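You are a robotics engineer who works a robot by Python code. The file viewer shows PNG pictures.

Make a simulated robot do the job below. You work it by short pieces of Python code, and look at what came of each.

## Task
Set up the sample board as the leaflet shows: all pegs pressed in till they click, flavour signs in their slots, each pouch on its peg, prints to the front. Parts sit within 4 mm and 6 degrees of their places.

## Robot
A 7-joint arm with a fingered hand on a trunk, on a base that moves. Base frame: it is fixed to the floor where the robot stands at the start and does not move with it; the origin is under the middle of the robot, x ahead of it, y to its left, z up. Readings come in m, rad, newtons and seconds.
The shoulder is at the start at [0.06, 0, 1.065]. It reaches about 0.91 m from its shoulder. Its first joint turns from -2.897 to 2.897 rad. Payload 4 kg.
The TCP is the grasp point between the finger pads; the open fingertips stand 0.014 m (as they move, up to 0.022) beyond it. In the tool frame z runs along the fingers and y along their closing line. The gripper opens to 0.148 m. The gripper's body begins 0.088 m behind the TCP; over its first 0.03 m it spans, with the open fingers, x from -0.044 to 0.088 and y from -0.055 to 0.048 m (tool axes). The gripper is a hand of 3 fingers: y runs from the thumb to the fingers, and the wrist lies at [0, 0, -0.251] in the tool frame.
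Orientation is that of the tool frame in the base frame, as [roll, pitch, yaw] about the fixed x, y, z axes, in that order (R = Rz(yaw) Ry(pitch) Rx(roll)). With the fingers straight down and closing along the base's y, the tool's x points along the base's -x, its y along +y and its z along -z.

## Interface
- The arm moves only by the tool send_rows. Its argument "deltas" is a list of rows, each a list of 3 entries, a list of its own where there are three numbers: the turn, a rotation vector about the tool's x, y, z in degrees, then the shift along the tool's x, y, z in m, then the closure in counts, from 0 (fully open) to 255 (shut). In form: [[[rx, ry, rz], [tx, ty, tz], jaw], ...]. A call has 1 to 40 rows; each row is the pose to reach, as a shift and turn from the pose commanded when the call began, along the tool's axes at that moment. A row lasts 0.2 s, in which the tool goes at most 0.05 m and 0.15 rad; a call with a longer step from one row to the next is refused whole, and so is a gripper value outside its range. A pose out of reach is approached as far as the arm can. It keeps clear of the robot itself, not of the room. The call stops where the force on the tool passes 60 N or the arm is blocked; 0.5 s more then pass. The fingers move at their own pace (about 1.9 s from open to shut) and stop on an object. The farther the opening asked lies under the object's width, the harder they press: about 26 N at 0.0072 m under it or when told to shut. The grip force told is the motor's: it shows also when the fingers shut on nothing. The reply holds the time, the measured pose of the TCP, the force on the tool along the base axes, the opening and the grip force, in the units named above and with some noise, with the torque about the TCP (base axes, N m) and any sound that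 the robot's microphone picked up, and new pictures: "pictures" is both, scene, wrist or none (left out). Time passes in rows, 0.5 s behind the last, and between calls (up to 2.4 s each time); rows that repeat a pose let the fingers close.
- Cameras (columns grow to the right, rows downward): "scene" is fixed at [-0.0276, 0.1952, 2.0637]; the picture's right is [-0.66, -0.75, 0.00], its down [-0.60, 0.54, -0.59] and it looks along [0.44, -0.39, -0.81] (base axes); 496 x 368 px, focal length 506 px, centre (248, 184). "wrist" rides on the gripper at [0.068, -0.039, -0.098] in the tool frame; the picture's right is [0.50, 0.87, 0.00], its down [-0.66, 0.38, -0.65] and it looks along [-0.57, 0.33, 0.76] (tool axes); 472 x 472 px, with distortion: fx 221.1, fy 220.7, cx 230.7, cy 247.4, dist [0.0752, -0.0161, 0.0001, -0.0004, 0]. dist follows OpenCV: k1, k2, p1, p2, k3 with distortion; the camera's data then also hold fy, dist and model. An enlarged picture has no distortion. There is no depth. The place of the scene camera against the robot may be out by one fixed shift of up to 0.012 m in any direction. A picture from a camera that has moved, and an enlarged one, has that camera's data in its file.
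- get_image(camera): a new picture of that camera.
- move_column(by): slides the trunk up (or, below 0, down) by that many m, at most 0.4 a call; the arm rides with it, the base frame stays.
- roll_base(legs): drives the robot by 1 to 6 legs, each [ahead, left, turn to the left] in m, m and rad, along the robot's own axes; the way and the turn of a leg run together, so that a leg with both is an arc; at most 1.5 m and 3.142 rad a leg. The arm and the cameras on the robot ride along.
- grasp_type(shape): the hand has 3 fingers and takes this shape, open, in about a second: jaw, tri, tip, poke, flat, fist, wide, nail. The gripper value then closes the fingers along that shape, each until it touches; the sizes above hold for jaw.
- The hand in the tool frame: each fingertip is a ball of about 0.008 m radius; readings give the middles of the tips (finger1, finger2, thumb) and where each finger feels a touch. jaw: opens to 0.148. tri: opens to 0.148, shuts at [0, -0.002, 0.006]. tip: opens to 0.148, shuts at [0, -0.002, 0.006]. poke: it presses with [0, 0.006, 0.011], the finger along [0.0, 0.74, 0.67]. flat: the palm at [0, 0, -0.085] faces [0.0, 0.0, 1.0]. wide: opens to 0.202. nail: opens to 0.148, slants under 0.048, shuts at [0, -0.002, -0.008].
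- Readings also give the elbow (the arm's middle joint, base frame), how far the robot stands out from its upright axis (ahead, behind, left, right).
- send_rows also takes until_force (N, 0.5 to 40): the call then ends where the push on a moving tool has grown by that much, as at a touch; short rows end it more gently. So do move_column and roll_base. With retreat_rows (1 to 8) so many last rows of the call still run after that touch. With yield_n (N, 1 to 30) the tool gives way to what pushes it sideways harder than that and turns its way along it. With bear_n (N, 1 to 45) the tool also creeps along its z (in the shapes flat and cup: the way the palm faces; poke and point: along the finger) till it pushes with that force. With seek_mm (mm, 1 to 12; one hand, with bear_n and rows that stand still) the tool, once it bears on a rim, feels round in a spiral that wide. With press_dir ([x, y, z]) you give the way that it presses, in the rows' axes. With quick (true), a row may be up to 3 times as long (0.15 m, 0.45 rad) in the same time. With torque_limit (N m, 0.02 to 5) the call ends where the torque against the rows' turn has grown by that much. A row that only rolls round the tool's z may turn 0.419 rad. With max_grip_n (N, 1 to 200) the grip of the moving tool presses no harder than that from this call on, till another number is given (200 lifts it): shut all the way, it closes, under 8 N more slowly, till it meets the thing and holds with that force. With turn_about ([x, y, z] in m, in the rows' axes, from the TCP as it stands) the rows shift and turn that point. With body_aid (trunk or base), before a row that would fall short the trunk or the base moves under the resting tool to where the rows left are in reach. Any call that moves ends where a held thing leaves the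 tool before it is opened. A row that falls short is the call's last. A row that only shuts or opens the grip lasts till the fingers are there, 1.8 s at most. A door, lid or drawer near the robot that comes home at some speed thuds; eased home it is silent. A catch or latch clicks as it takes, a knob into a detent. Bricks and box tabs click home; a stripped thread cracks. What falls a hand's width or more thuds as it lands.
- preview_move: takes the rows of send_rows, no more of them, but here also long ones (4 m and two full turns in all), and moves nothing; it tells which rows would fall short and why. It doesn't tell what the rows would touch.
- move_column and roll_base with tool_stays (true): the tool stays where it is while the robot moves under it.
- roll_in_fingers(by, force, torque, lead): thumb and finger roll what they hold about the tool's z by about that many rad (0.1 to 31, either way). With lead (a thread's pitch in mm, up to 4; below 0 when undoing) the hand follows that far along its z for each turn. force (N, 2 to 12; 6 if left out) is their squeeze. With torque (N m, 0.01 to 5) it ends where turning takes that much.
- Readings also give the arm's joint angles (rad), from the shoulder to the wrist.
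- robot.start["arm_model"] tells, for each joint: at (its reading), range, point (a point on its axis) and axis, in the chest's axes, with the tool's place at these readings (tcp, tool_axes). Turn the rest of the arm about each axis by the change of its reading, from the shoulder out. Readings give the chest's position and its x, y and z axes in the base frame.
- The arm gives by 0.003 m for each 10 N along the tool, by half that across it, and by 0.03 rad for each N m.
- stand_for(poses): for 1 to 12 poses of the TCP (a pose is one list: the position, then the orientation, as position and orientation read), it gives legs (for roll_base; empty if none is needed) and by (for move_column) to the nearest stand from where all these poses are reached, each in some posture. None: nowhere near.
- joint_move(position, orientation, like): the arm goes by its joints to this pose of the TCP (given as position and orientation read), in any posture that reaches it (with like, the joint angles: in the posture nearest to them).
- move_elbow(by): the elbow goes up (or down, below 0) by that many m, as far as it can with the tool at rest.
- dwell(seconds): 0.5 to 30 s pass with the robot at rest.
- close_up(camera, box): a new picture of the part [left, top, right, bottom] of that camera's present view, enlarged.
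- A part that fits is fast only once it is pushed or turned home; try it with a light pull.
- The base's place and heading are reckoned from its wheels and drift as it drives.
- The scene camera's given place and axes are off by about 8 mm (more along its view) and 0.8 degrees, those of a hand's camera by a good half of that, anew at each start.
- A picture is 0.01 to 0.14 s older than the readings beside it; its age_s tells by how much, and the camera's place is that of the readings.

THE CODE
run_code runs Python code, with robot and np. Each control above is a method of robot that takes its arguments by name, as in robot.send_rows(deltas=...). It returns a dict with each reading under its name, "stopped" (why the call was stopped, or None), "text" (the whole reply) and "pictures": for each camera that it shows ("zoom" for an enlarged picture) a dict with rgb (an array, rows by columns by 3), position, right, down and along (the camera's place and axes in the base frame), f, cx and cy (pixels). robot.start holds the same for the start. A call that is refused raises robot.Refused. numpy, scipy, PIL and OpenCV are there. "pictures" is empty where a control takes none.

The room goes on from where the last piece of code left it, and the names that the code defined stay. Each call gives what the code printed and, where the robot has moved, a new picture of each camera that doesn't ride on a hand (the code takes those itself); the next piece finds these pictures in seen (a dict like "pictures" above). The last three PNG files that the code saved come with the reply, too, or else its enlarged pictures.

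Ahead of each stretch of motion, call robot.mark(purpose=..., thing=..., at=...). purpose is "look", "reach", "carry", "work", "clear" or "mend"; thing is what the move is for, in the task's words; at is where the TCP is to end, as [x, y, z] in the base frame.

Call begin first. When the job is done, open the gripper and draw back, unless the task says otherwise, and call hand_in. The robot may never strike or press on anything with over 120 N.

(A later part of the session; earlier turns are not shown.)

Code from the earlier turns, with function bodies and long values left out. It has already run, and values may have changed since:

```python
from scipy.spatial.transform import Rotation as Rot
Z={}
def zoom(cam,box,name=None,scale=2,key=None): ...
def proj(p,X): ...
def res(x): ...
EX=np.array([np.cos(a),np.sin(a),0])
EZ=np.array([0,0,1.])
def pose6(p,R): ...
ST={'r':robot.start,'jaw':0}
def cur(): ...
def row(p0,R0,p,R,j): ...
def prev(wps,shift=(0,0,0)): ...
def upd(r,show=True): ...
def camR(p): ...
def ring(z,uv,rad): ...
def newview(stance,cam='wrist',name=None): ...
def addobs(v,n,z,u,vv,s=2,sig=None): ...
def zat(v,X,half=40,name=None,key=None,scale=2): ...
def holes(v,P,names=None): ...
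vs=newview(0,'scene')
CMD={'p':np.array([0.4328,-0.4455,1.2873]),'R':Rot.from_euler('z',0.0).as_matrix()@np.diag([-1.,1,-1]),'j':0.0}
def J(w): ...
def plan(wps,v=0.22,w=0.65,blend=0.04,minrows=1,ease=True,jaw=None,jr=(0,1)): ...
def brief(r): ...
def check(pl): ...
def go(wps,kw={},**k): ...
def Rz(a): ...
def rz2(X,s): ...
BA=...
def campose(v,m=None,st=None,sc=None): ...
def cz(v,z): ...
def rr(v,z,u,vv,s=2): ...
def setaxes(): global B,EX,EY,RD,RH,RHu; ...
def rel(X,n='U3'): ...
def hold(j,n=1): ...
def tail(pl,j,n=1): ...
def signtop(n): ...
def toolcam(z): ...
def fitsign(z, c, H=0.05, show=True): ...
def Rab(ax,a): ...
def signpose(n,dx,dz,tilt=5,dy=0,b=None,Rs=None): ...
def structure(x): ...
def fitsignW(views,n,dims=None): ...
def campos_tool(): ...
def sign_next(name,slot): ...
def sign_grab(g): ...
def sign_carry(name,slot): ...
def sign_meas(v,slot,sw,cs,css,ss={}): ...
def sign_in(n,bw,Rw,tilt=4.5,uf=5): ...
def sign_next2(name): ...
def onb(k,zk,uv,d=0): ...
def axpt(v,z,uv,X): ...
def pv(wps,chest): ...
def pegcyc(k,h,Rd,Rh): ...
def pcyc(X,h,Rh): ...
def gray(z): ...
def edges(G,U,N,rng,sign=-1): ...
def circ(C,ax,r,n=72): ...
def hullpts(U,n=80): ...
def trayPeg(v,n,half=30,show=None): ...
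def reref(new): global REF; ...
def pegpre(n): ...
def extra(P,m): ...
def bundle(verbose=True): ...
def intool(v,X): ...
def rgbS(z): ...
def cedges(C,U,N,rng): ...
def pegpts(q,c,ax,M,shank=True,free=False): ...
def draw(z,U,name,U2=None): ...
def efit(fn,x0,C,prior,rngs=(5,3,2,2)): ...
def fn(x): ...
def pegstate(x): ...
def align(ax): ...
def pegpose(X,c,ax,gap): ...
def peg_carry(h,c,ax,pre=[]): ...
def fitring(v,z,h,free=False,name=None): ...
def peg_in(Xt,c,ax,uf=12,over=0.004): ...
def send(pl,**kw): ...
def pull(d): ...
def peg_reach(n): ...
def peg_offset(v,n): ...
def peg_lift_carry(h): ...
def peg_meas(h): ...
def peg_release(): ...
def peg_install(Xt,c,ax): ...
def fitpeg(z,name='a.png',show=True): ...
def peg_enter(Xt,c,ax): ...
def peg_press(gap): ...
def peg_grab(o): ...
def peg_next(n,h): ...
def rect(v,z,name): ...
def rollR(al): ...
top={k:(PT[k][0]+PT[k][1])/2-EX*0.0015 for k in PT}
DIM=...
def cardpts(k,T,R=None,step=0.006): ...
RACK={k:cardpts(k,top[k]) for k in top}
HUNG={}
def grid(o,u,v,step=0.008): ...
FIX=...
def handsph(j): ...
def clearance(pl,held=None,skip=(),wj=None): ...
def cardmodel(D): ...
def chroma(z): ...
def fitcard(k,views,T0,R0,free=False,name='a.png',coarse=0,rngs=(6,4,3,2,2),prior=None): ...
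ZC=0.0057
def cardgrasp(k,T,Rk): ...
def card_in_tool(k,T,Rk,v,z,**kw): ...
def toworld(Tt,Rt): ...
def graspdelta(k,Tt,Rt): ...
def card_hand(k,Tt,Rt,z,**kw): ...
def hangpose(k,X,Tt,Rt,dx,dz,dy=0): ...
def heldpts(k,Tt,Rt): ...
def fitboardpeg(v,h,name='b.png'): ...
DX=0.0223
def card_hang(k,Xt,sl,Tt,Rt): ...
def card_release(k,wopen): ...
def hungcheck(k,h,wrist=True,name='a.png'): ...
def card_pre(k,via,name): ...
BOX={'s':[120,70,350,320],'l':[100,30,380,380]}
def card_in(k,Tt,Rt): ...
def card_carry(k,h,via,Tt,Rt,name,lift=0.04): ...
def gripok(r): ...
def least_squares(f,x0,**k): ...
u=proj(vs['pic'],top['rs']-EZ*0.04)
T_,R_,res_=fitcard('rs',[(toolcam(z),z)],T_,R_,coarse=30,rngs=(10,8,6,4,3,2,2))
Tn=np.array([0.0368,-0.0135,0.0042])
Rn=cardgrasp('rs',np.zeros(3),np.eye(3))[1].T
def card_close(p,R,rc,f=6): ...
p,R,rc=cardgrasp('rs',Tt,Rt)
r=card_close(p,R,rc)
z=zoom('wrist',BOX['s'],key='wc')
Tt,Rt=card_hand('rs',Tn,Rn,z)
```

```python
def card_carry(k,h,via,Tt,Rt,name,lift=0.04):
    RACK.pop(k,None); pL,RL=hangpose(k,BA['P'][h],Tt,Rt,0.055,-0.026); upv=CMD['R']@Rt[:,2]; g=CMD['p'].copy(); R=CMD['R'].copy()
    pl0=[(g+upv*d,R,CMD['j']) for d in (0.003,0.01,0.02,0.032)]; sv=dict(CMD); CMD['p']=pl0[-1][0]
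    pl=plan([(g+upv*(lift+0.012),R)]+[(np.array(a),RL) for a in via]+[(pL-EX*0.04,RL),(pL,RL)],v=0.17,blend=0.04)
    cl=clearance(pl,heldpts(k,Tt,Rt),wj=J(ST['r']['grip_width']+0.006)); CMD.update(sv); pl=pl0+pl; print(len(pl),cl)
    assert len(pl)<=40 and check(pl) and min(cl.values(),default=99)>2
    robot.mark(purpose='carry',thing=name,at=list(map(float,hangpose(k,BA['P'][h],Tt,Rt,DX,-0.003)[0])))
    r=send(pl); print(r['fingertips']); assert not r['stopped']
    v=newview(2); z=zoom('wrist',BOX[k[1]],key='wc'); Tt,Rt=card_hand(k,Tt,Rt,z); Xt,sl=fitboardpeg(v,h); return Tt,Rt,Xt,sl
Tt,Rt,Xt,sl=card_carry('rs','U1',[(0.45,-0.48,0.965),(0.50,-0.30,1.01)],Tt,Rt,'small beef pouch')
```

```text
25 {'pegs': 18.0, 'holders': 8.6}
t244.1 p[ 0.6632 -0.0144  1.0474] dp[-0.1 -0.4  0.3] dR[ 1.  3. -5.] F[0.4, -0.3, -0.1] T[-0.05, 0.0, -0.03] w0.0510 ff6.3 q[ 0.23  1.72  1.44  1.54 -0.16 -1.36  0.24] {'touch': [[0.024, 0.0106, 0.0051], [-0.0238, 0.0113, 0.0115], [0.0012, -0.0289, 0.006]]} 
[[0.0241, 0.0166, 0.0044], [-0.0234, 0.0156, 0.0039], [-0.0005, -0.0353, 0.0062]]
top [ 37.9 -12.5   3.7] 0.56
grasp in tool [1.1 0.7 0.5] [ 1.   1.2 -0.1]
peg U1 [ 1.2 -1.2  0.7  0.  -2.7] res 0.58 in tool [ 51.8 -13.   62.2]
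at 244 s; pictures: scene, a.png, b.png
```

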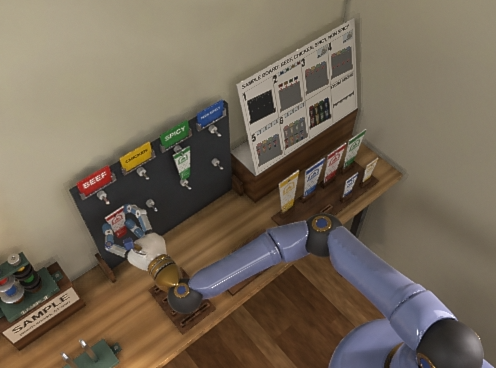

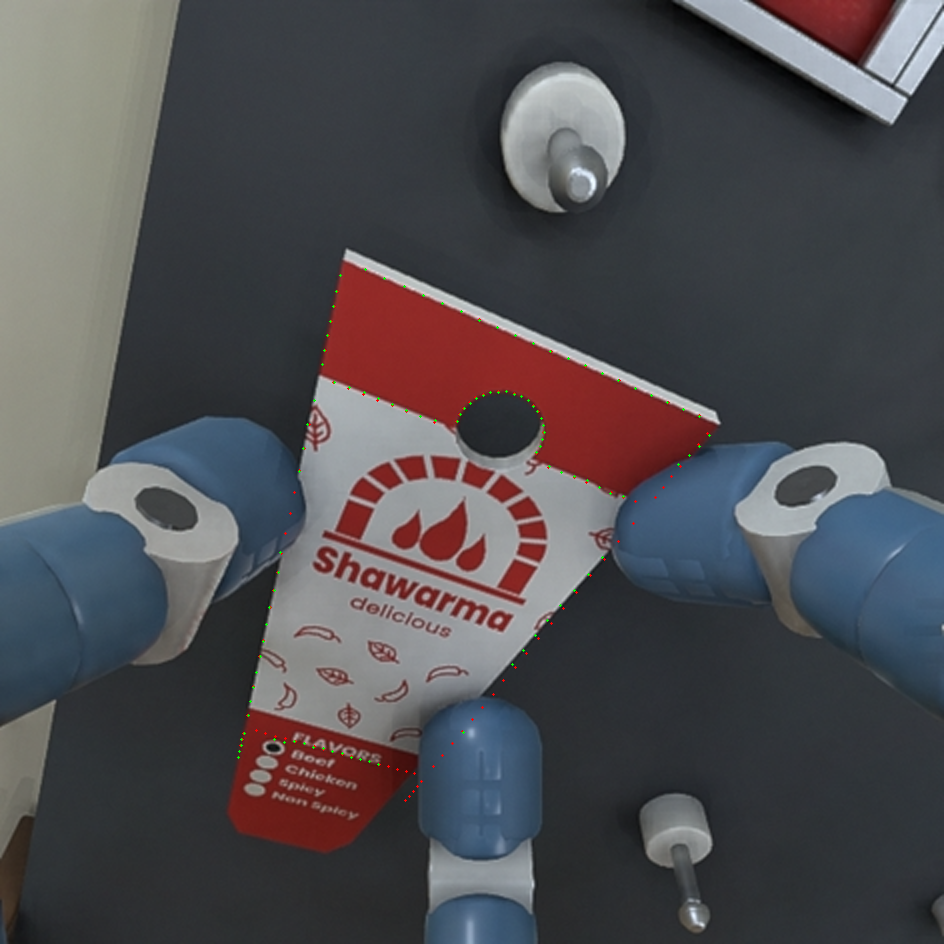

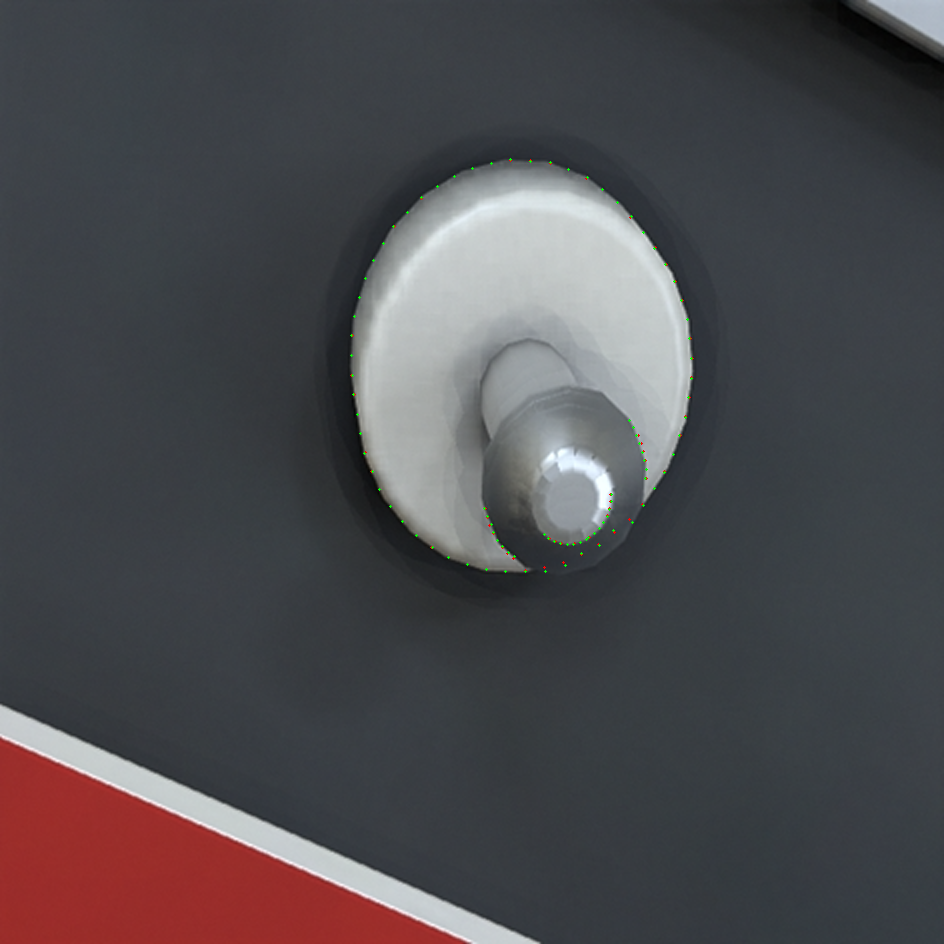

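```python
def card_hand(k,Tt,Rt,z,name='a.png',wide=False):
    D=DIM[k[1]]; best=None; q=toolcam(z); Cc=chroma(z)
    for a,b in ([(0,0)] if not wide else [(a,b) for a in(-0.07,0,0.07,0.14) for b in (-0.14,-0.07,0,0.07)]):
        R0=Rt@Rot.from_rotvec([0,b,a]).as_matrix(); c0=np.array([0,0,-D['hd']]); T0=Tt+Rt@c0-R0@c0
        T,R,res_=fitcard(k,[(q,z)],T0,R0,coarse=20,name=None)
        A,Tn_,kind=cardmodel(D); X=T+A@R.T; U=proj(q,X); t=proj(q,X+Tn_@R.T*1e-4)-U; N=np.c_[t[:,1],-t[:,0]]; N/=np.linalg.norm(N,axis=1)[:,None]; m=kind==0
        sc=float((cedges(Cc,U[m],N[m],0.75)[1]>8).mean())
        if best is None or sc>best[0]: best=(sc,T,R,res_,U)
    sc,T,R,res_,U=best
    if sc<0.72 and not wide: return card_hand(k,Tt,Rt,z,name,True)
    draw(z,U,name); print('top',np.round(T*1000,1),res_,'match',round(sc,2)); graspdelta(k,T,R); return T,R
Tt,Rt=card_hand('rs',Tt,Rt,Z['wc'],wide=True)
z=zoom('wrist',BOX['s'],'b.png'); u=proj(vs['pic'],CMD['p']); zoom('scene',[u[0]-30,u[1]-30,u[0]+30,u[1]+30],'c.png')
```

```text
top [ 38.2 -12.6   2.4] 0.37 match 0.94
grasp in tool [1.2 0.5 1.8] [ 1.4  5.1 -0.1]
at 244 s; pictures: a.png, b.png, c.png
```

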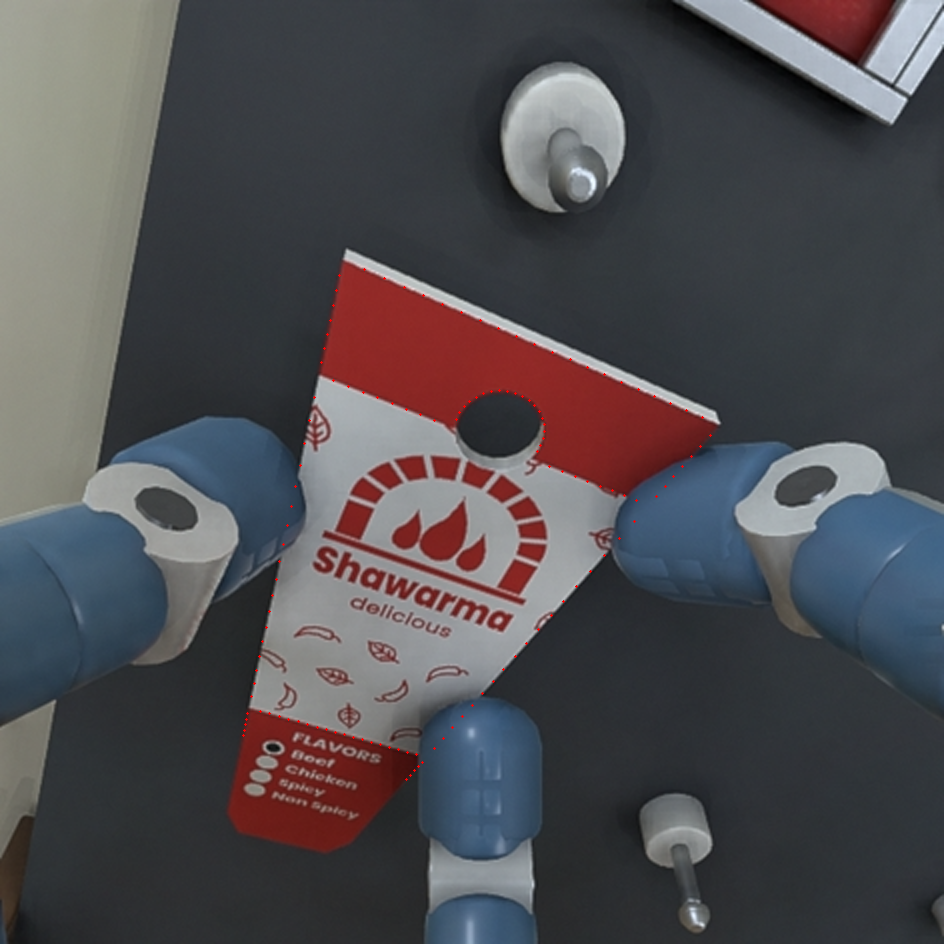

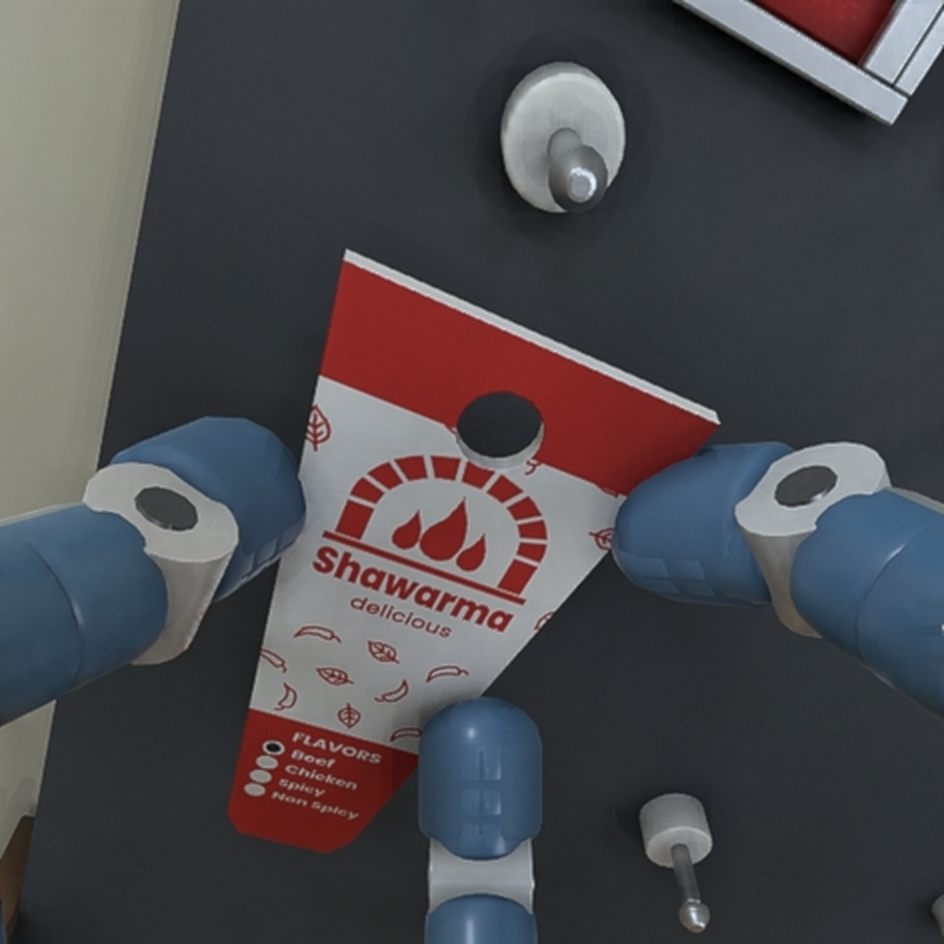

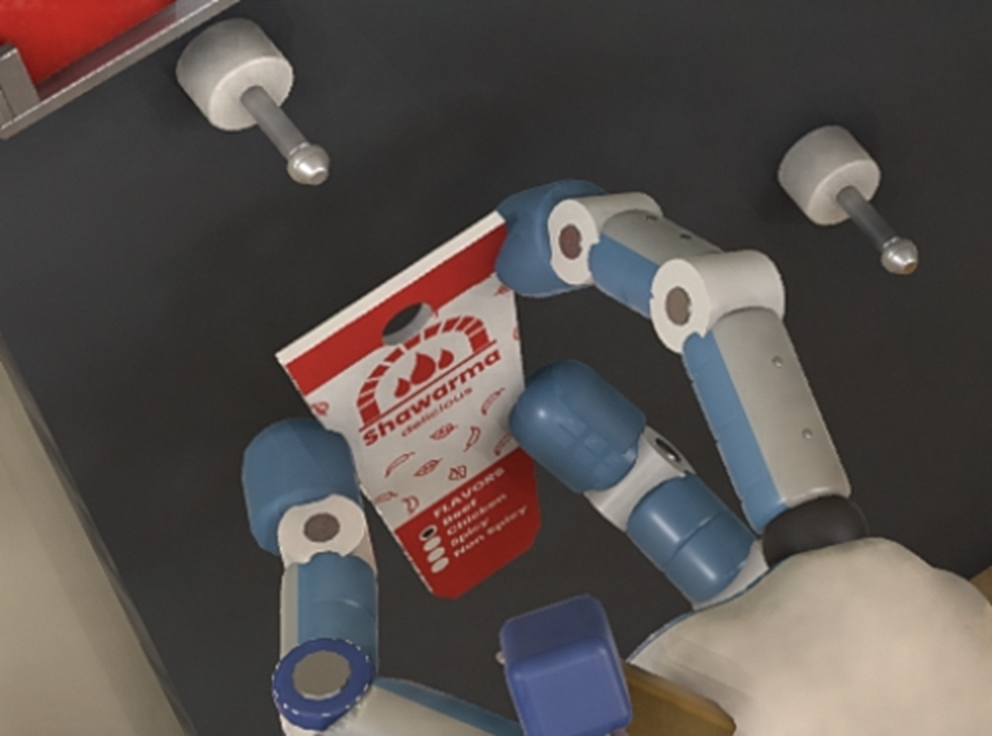

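```python
import inspect
print(CMD, ZC)
r=robot.get_image(camera='wrist')
from PIL import Image
Image.fromarray(r['pictures']['wrist']['rgb']).resize((944,944),Image.BICUBIC).save('w.png')
print(r['text'])
```

```text
{'p': array([ 0.6633, -0.0143,  1.0474]), 'R': array([[ 0.005 , -0.0265,  0.9996],
       [-0.1073, -0.9939, -0.0258],
       [ 0.9942, -0.1071, -0.0078]]), 'j': np.float64(175.0863362195199), 'var': array([[ 0., -0., -0.],
       [-0.,  0., -0.],
       [-0., -0.,  0.]])} 0.0057
taken
at 244 s; pictures: w.png
```

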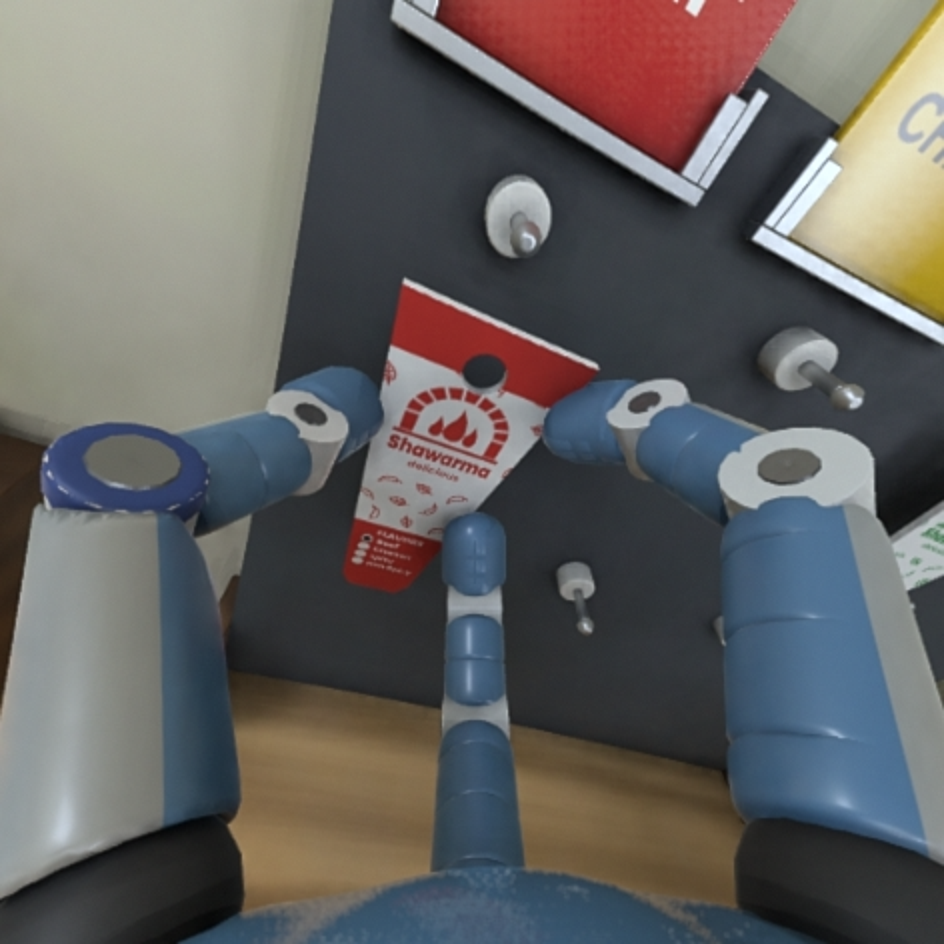

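```python
z=zoom('wrist',BOX['s'],key='wc'); Tt2,Rt2=card_hand('rs',Tt,Rt,z)
print(np.round((Tt2-Tt)*1000,2),np.degrees(Rot.from_matrix(Rt.T@Rt2).as_rotvec()))
Rm_=Rot.from_matrix([cur()[1],campos_tool()[1]]).mean().as_matrix(); Xw=CMD['p']+Rm_@Xt
print(rel(Xw,'U1'),sl)
w=[hangpose('rs',Xw,Tt2,Rt2,dx,dz+sl[1]*s,sl[0]*s) for dx,dz,s in [(0.047,0,0.033),(0.028,0,0.033),(DX,-0.0005,DX),(DX,-0.0028,DX)]]
for p,R in w: print(rel(p,'U1'),np.degrees(Rot.from_matrix(CMD['R'].T@R).as_rotvec()))
```

```text
top [ 38.2 -12.6   2.5] 0.35 match 0.94
grasp in tool [1.2 0.5 1.9] [ 1.3  5.1 -0.1]
[-0.02  0.01  0.06] [ 0.0005  0.0314 -0.0257]
[ 1.2 -0.7 -0.1] [ 0.     -0.0027]
[-53.4  -9.1 -27.3] [-2.0017 -4.5611  0.0411]
[-34.4  -9.1 -27.3] [-2.0017 -4.5611  0.0411]
[-28.7  -9.1 -27.8] [-2.0017 -4.5611  0.0411]
[-28.7  -9.1 -30.1] [-2.0017 -4.5611  0.0411]
at 244 s; pictures: a.png
```

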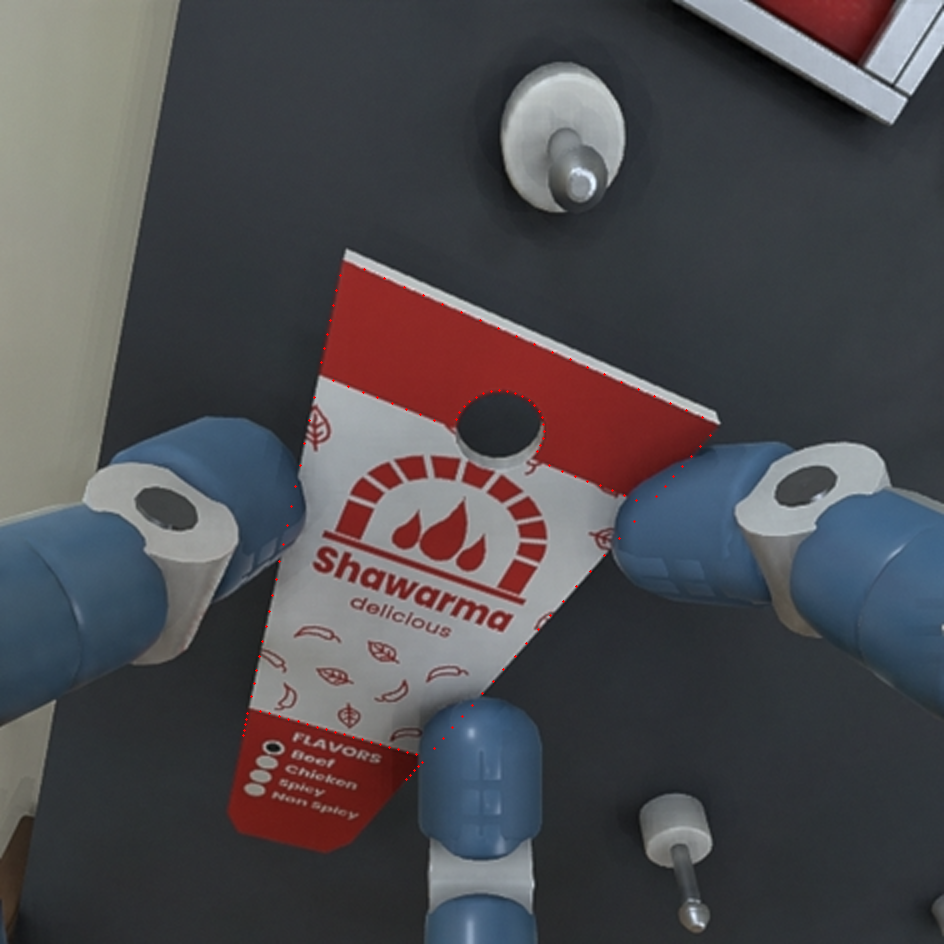

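```python
Tt,Rt=Tt2,Rt2
r=card_hang('rs',Xt,sl,Tt,Rt)
z=zoom('wrist',BOX['s'],key='wc'); Tt3,Rt3=card_hand('rs',Tt,Rt,z)
```

```text
t246.6 p[ 0.6948 -0.0147  1.0702] dp[-1.2  1.2  0.5] dR[ 4. -0.  1.] F[1.1, 0.7, -0.8] T[-0.02, 0.03, -0.02] w0.0509 ff6.2 q[ 0.18  1.66  1.51  1.41 -0.01 -1.28  0.17] {'touch': [[0.024, 0.011, 0.005], [-0.024, 0.0109, 0.0104], [0.001, -0.0286, 0.0067]]} 
[[0.0241, 0.0166, 0.0044], [-0.0234, 0.0156, 0.0039], [-0.0005, -0.0353, 0.0062]] left [ 0.2 -0.3 -0.1]
top [ 38.3 -12.6   2.3] 0.34 match 0.93
grasp in tool [1.4 0.5 1.8] [ 1.6  5.1 -0.1]
at 247 s; pictures: scene, a.png
```

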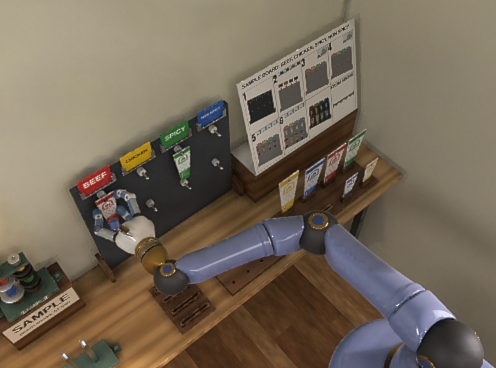

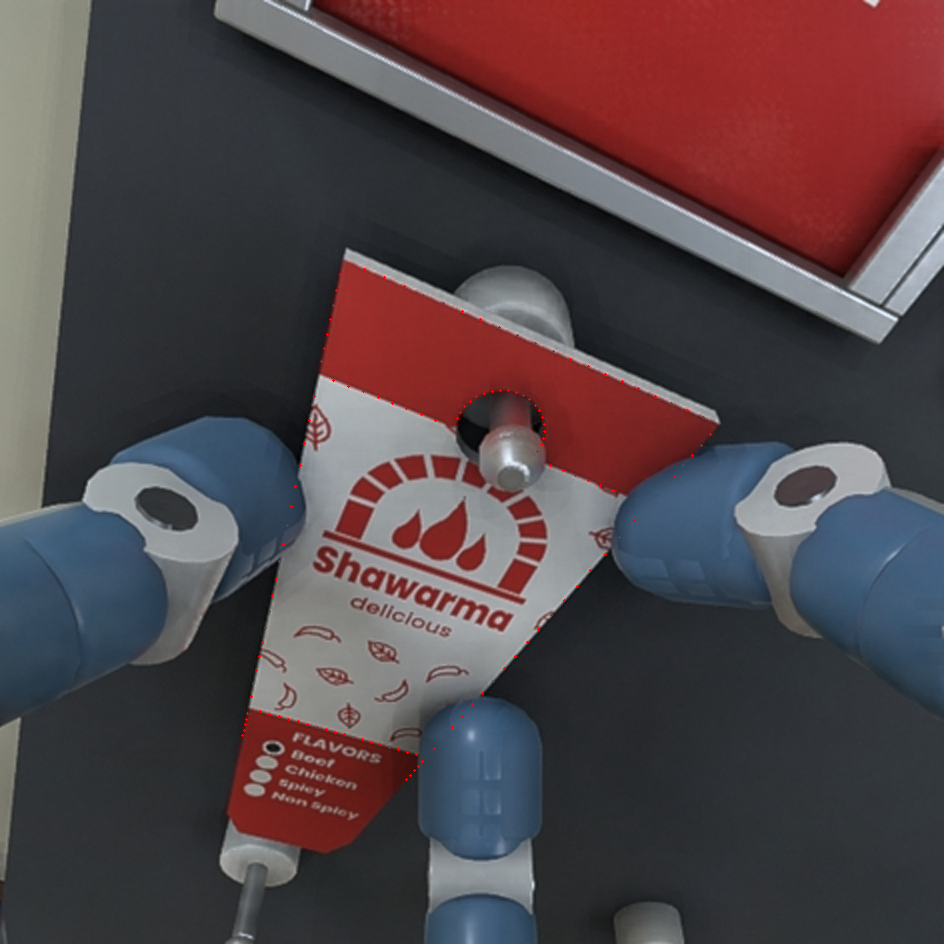

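```python
r=card_release('rs',0.074); hungcheck('rs','U1')
```

```text
t248.9 p[ 0.6449 -0.016   1.0706] dp[-0.8 -1.3  0.9] dR[ 4. -1.  4.] F[0.0, -0.1, -0.4] T[-0.01, -0.02, 0.03] w0.0742 ff0.1 q[ 0.24  1.67  1.5   1.63 -0.02 -1.44  0.16] {} 
hung rs hole [-19.7   0.9  -2.6] rot deg [-1.9 -0.6  3.9] 0.31
at 249 s; pictures: scene, a.png
```

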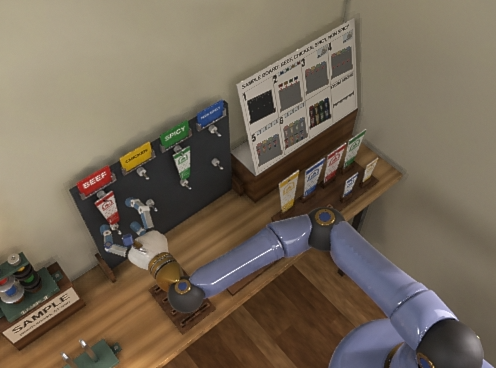

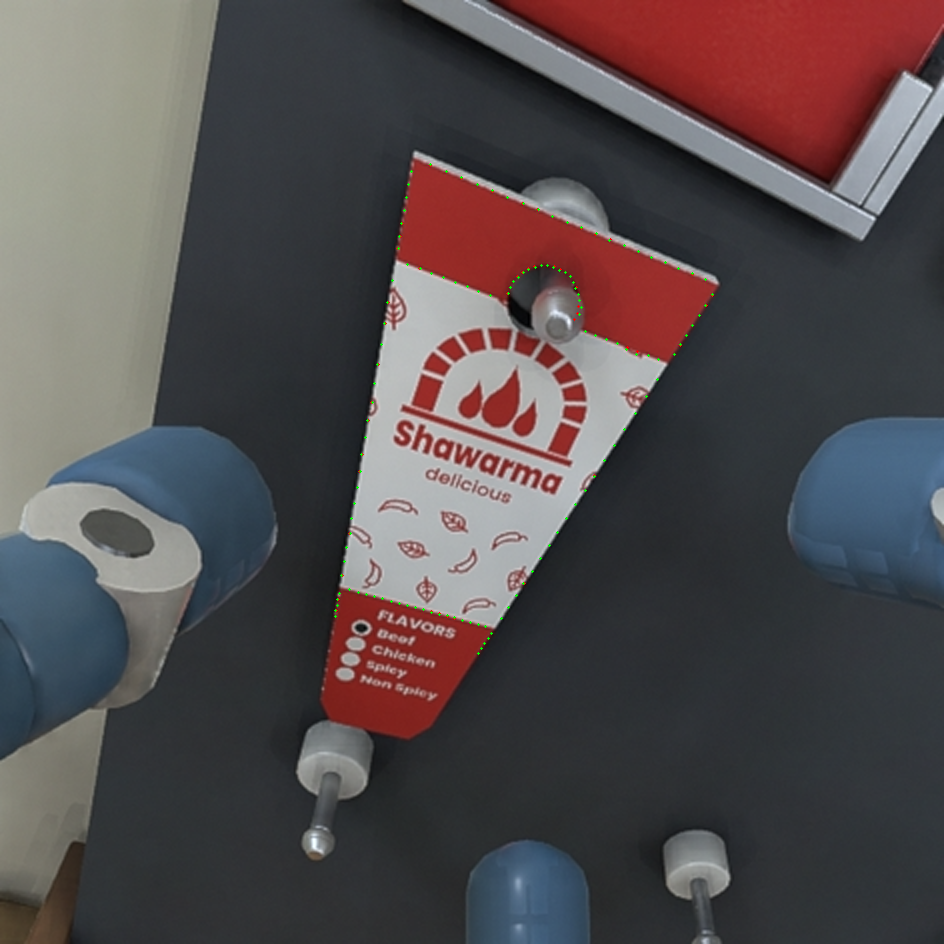

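```python
T,Rk=hungcheck('rs','U1'); 
v=newview(2); Xt_,sl_=fitboardpeg(v,'U1') if False else (None,None)
T,Rk=hungcheck('gs','U3',wrist=False,name='b.png')
```

```text
hung rs hole [-19.7   0.9  -2.7] rot deg [-1.9 -0.6  3.9] 0.34
hung gs hole [-25.6   2.2   2. ] rot deg [-0.4 -1.3 -0.3] 0.51
at 249 s; pictures: a.png, b.png
```

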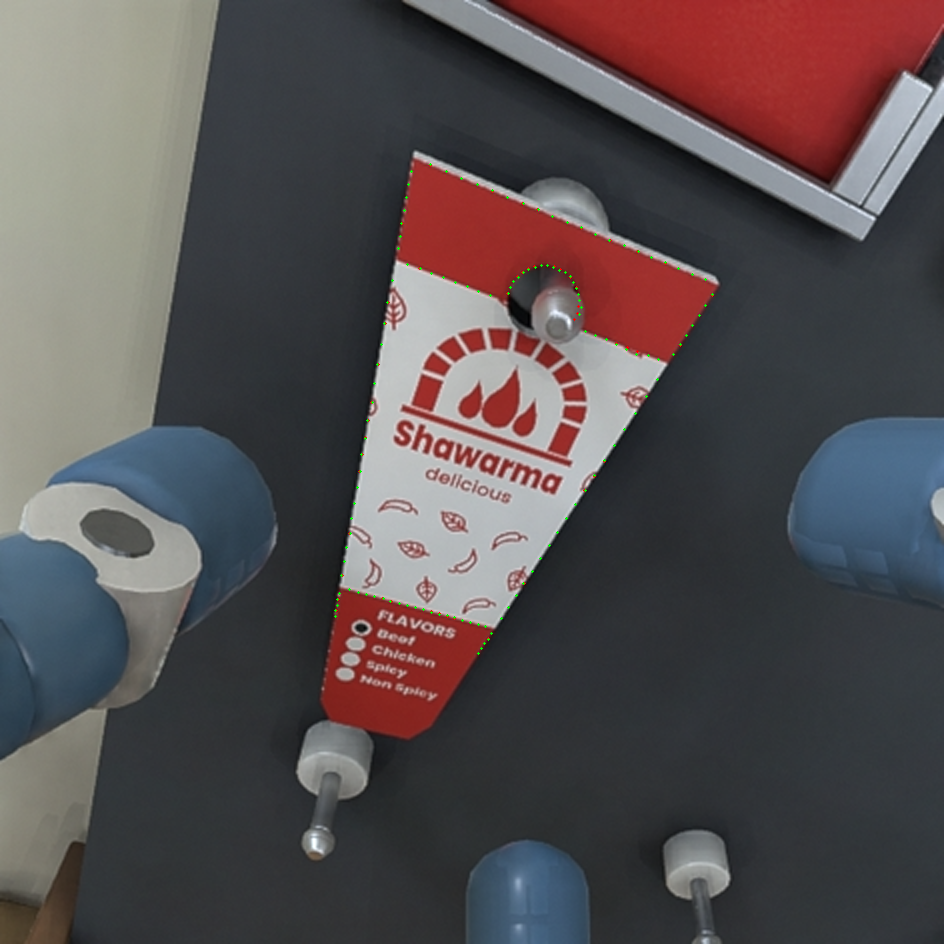

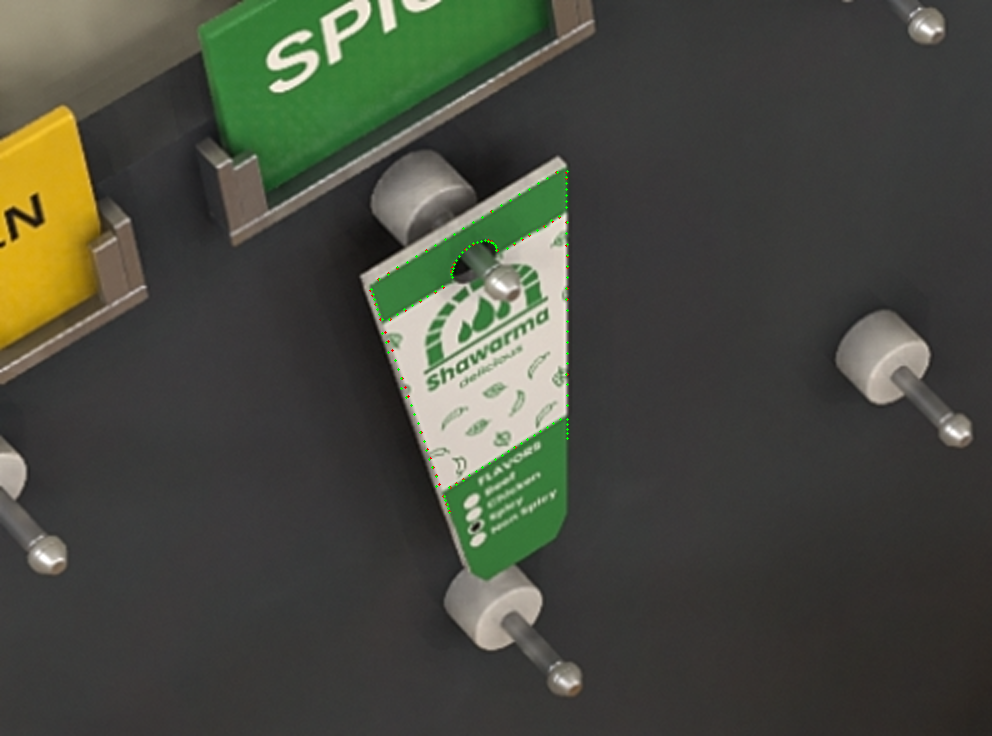

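```python
T,Rk=hungcheck('rs','U1',wrist=False,name='b.png')
v=newview(2); X=BA['P']['U1']; T0=X-EX*(DX+0.0015)+EZ*(DIM['s']['hd']-0.0035)
z=zat(v,T0-EZ*0.035,115); u=proj(vs['pic'],T0-EZ*0.045); zs=zoom('scene',[u[0]-30,u[1]-30,u[0]+30,u[1]+30])
T1,R1,_=fitcard('rs',[(cz(v,z),z)],T0,B,coarse=24,name=None)
# separate translations, common rotation: compare top edge directions
for nm,(T_,R_) in dict(scene=(T,Rk),wrist=(T1,R1)).items(): print(nm,np.round(np.degrees(Rot.from_matrix(B.T@R_).as_rotvec()),2))
```

```text
hung rs hole [-29.7   3.2   9.1] rot deg [-1.8 -0.6  4.2] 0.44
scene [-1.75 -0.57  4.2 ]
wrist [-1.9  -0.57  3.97]
at 249 s; pictures: b.png
```

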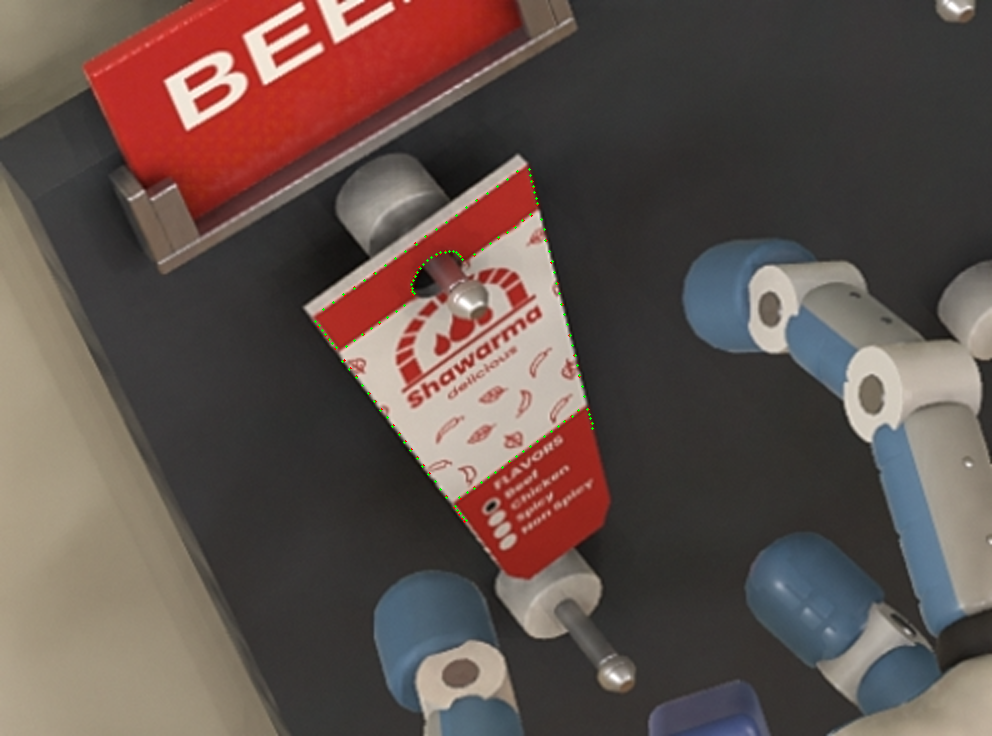

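```python
ZC=0.0046
def card_close(p,R,rc,f=4.8):
    g=CMD['p']+CMD['R']@(p+np.array([0,0.0003,0])); Rg=CMD['R']@R; wc=2*rc-0.016
    r=send([(g,Rg,J(wc+0.008)),(g,Rg,J(wc-0.013)),(g,Rg,J(wc-0.013))],max_grip_n=f); print(r['fingertips']); return r
print(RACK.keys(),HUNG.keys(),FIX.keys())
Tt,Rt=card_pre('bs',[(0.52,-0.20,1.06),(0.41,-0.48,1.0)],'small blue pouch')
```

```text
dict_keys(['bs', 'yl', 'bl', 'rl', 'gl', 'ys']) dict_keys(['gs', 'rs']) dict_keys(['board', 'leaflet', 'box', 'table', 'tray', 'signrack', 'pegs', 'holders', 'rackbase'])
21 {'table': 16.4}
t253.6 p[ 0.3932 -0.6266  0.8609] dp[-0.3 -1.4 -1. ] dR[ 1. -4.  2.] F[-0.5, 0.3, 0.4] T[-0.02, 0.02, 0.02] w0.0722 ff0.2 q[ 1.77  1.67  0.72  1.69 -1.68 -0.87  1.56] {} 
res 0.44
grasp in tool [ 0.5  0.1 44.4] [-0.1  0.   0. ]
at 254 s; pictures: scene, a.png
```

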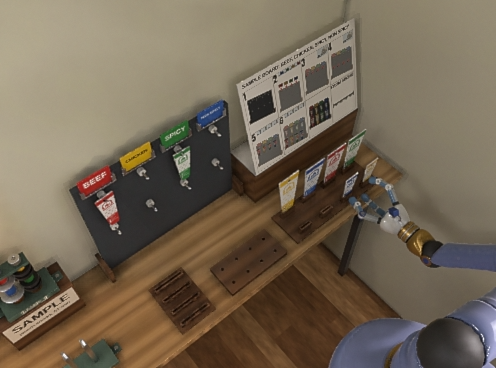

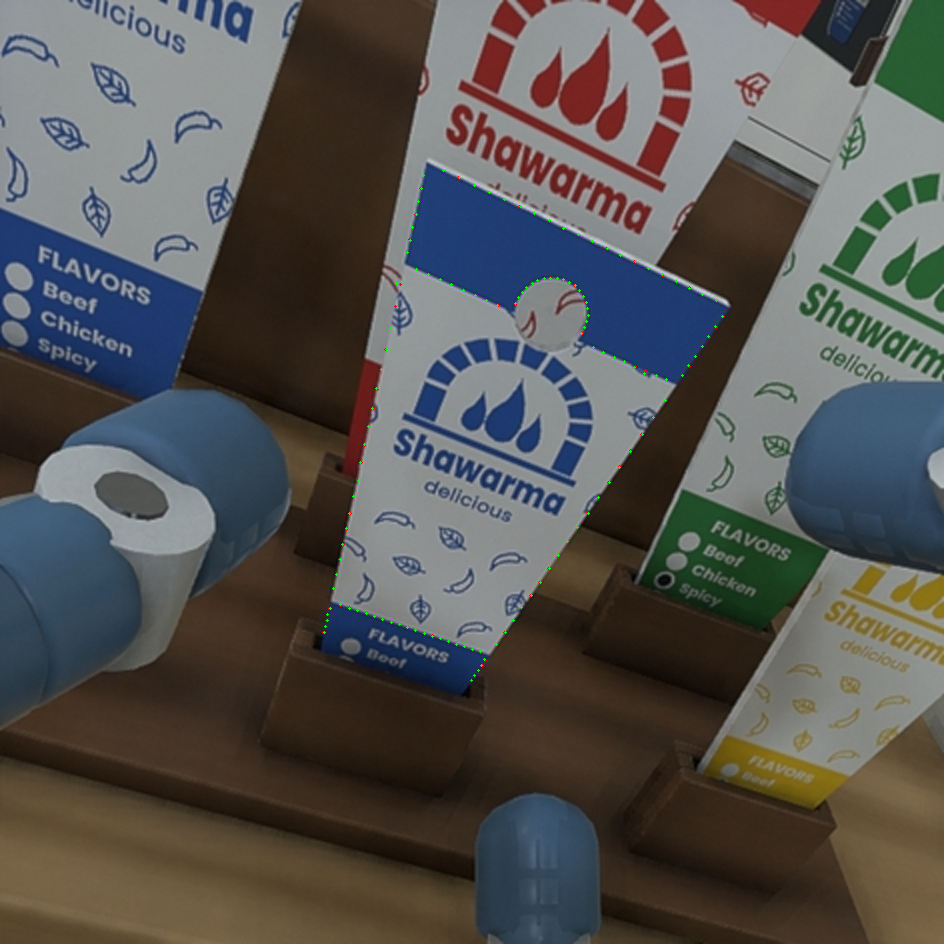

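```python
LV={}
v=newview(2)
for k in ['bl','rl','gl']:
    try:
        z=zat(v,top[k]-EZ*0.065,170); LV.setdefault(k,[]).append((cz(v,z),z))
    except Exception as e: print(k,e)
Tw,Rw=toworld(Tt,Rt); gp,gR,rc=cardgrasp('bs',Tw,Rw)
pl=plan([(gp+gR[:,1]*0.0012,gR)],v=0.025,ease=False); print(clearance(pl))
r,Tt,Rt=card_in('bs',Tt,Rt); print(gripok(r))
```

```text
{'table': 13.3, 'holders': 1.8, 'rackbase': 9.7, 'rack bs': 1.5, 'rack ys': 14.4}
t255.9 p[ 0.437  -0.6278  0.8632] dp[-0.8  0.7 -0.7] dR[-1. -2. -1.] F[-1.5, -0.6, 0.5] T[0.01, -0.03, 0.01] w0.0722 ff0.0 q[ 1.68  1.7   0.78  1.61 -1.63 -0.83  1.56] {} 
top [ 36.7 -14.2   3.8] 0.36 match 1.0
grasp in tool [-0.1 -1.2  0.7] [-0.1 -0.  -0. ]
t257.5 p[ 0.4382 -0.6267  0.8639] dp[-0.3  0.8  0.1] dR[-0. -2. -1.] F[0.5, -0.4, 0.3] T[0.05, 0.0, 0.01] w0.0518 ff5.0 q[ 1.68  1.7   0.78  1.61 -1.62 -0.82  1.56] {'mean force': [0.32, 0.54, -0.16], 'touch': [[0.0283, 0.0116, 0.0039], [-0.0278, 0.0112, 0.004], [0.0016, -0.0283, 0.0051]]} 
[[0.0263, 0.0175, 0.005], [-0.0281, 0.018, 0.0049], [0.0003, -0.0345, 0.0062]]
top [ 37.3 -11.4   0.8] 0.33 match 0.93
grasp in tool [ 0.2  0.9 -1.7] [-1.2  1.4  1.1]
True
at 258 s; pictures: scene, a.png
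```

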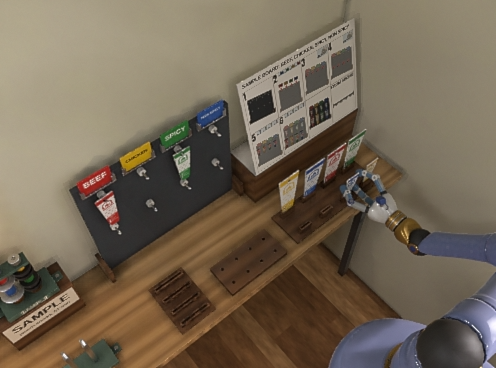

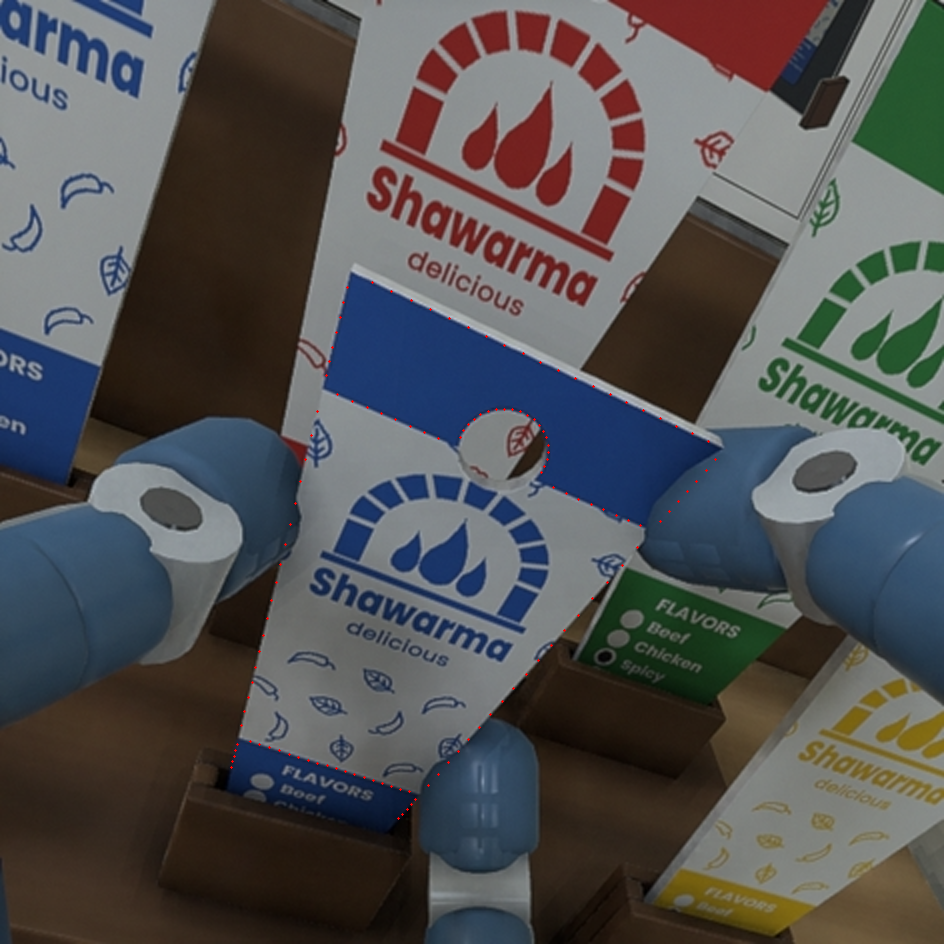

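```python
Tt,Rt,Xt,sl=card_carry('bs','U4',[(0.445,-0.55,0.965),(0.49,-0.35,1.02)],Tt,Rt,'small blue pouch',0.04)
```

```text
21 {'pegs': 18.0, 'holders': 7.7}
t259.1 p[ 0.4366 -0.6264  0.9012] dp[-217.8 -288.4 -146.3] dR[ 18. -65. -23.] F[-0.5, 0.0, -0.2] T[-0.03, 0.02, 0.04] w0.0462 ff0.1 q[ 1.72  1.61  0.82  1.72 -1.57 -0.78  1.53] {} STOP: stopped in row 6: the held thing left the tool; the commanded pose is now the measured one
[[0.0261, 0.0151, 0.0059], [-0.027, 0.0161, 0.0056], [-0.0002, -0.031, 0.0051]]
Traceback (most recent call last):
  File "code109", line 2, in <module>
    Tt,Rt,Xt,sl=card_carry('bs','U4',[(0.445,-0.55,0.965),(0.49,-0.35,1.02)],Tt,Rt,'small blue pouch',0.04)
                ~~~~~~~~~~^^^^^^^^^^^^^^^^^^^^^^^^^^^^^^^^^^^^^^^^^^^^^^^^^^^^^^^^^^^^^^^^^^^^^^^^^^^^^^^^^
  File "code99", line 9, in card_carry
    r=send(pl); print(r['fingertips']); assert not r['stopped']
                                               ^^^^^^^^^^^^^^^^
AssertionError
at 259 s; pictures: scene
```

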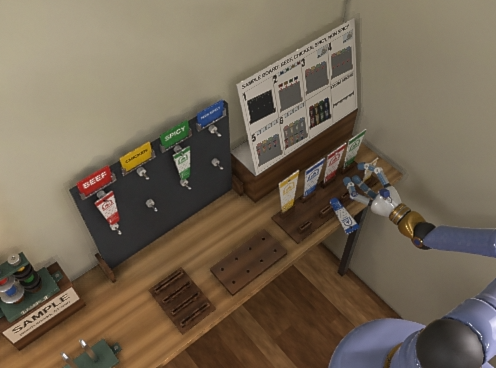

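```python
print(ST['r']['text'])
r=robot.get_image(camera='scene'); print(r['text'])
Image.fromarray(r['pictures']['scene']['rgb']).resize((1488,1104),Image.BICUBIC).save('s.png')
z=zoom('scene',[300,160,400,270],'b.png')
r=robot.get_image(camera='wrist')
Image.fromarray(r['pictures']['wrist']['rgb']).resize((944,944),Image.BICUBIC).save('w.png')
```

```text
t: 259.1
position: [0.4366, -0.6264, 0.9012]
orientation: [-1.192, -1.456, -1.985]
ft_force: [-0.5, 0.0, -0.2]
wrist_torque: [-0.03, 0.02, 0.04]
grip_width: 0.0462
finger_force: 0.1
shape: jaw
fingertips: [[0.0261, 0.0151, 0.0059], [-0.027, 0.0161, 0.0056], [-0.0002, -0.031, 0.0051]]
joint angles: [1.717, 1.614, 0.819, 1.721, -1.573, -0.784, 1.531]
elbow: [-0.0531, -0.6071, 1.1132]
joints allow a turn about the tool's z of: [1.396, -4.538]
trunk travel left (down, up): [-0.587, 0.003]
robot x, y, heading: [-0.0941, -0.2709, -0.001]
stands out: [0.544, 0.345, 0.327, 0.419]
chest position: [-0.0911, -0.2694, 1.1513]
chest axes: [[1.0, 0.0022, 0.0], [-0.0022, 1.0, 0.0001], [0.0, -0.0001, 1.0]]
stopped in row 6: the held thing left the tool; the commanded pose is now the measured one
taken
at 259 s; pictures: s.png, b.png, w.png
```

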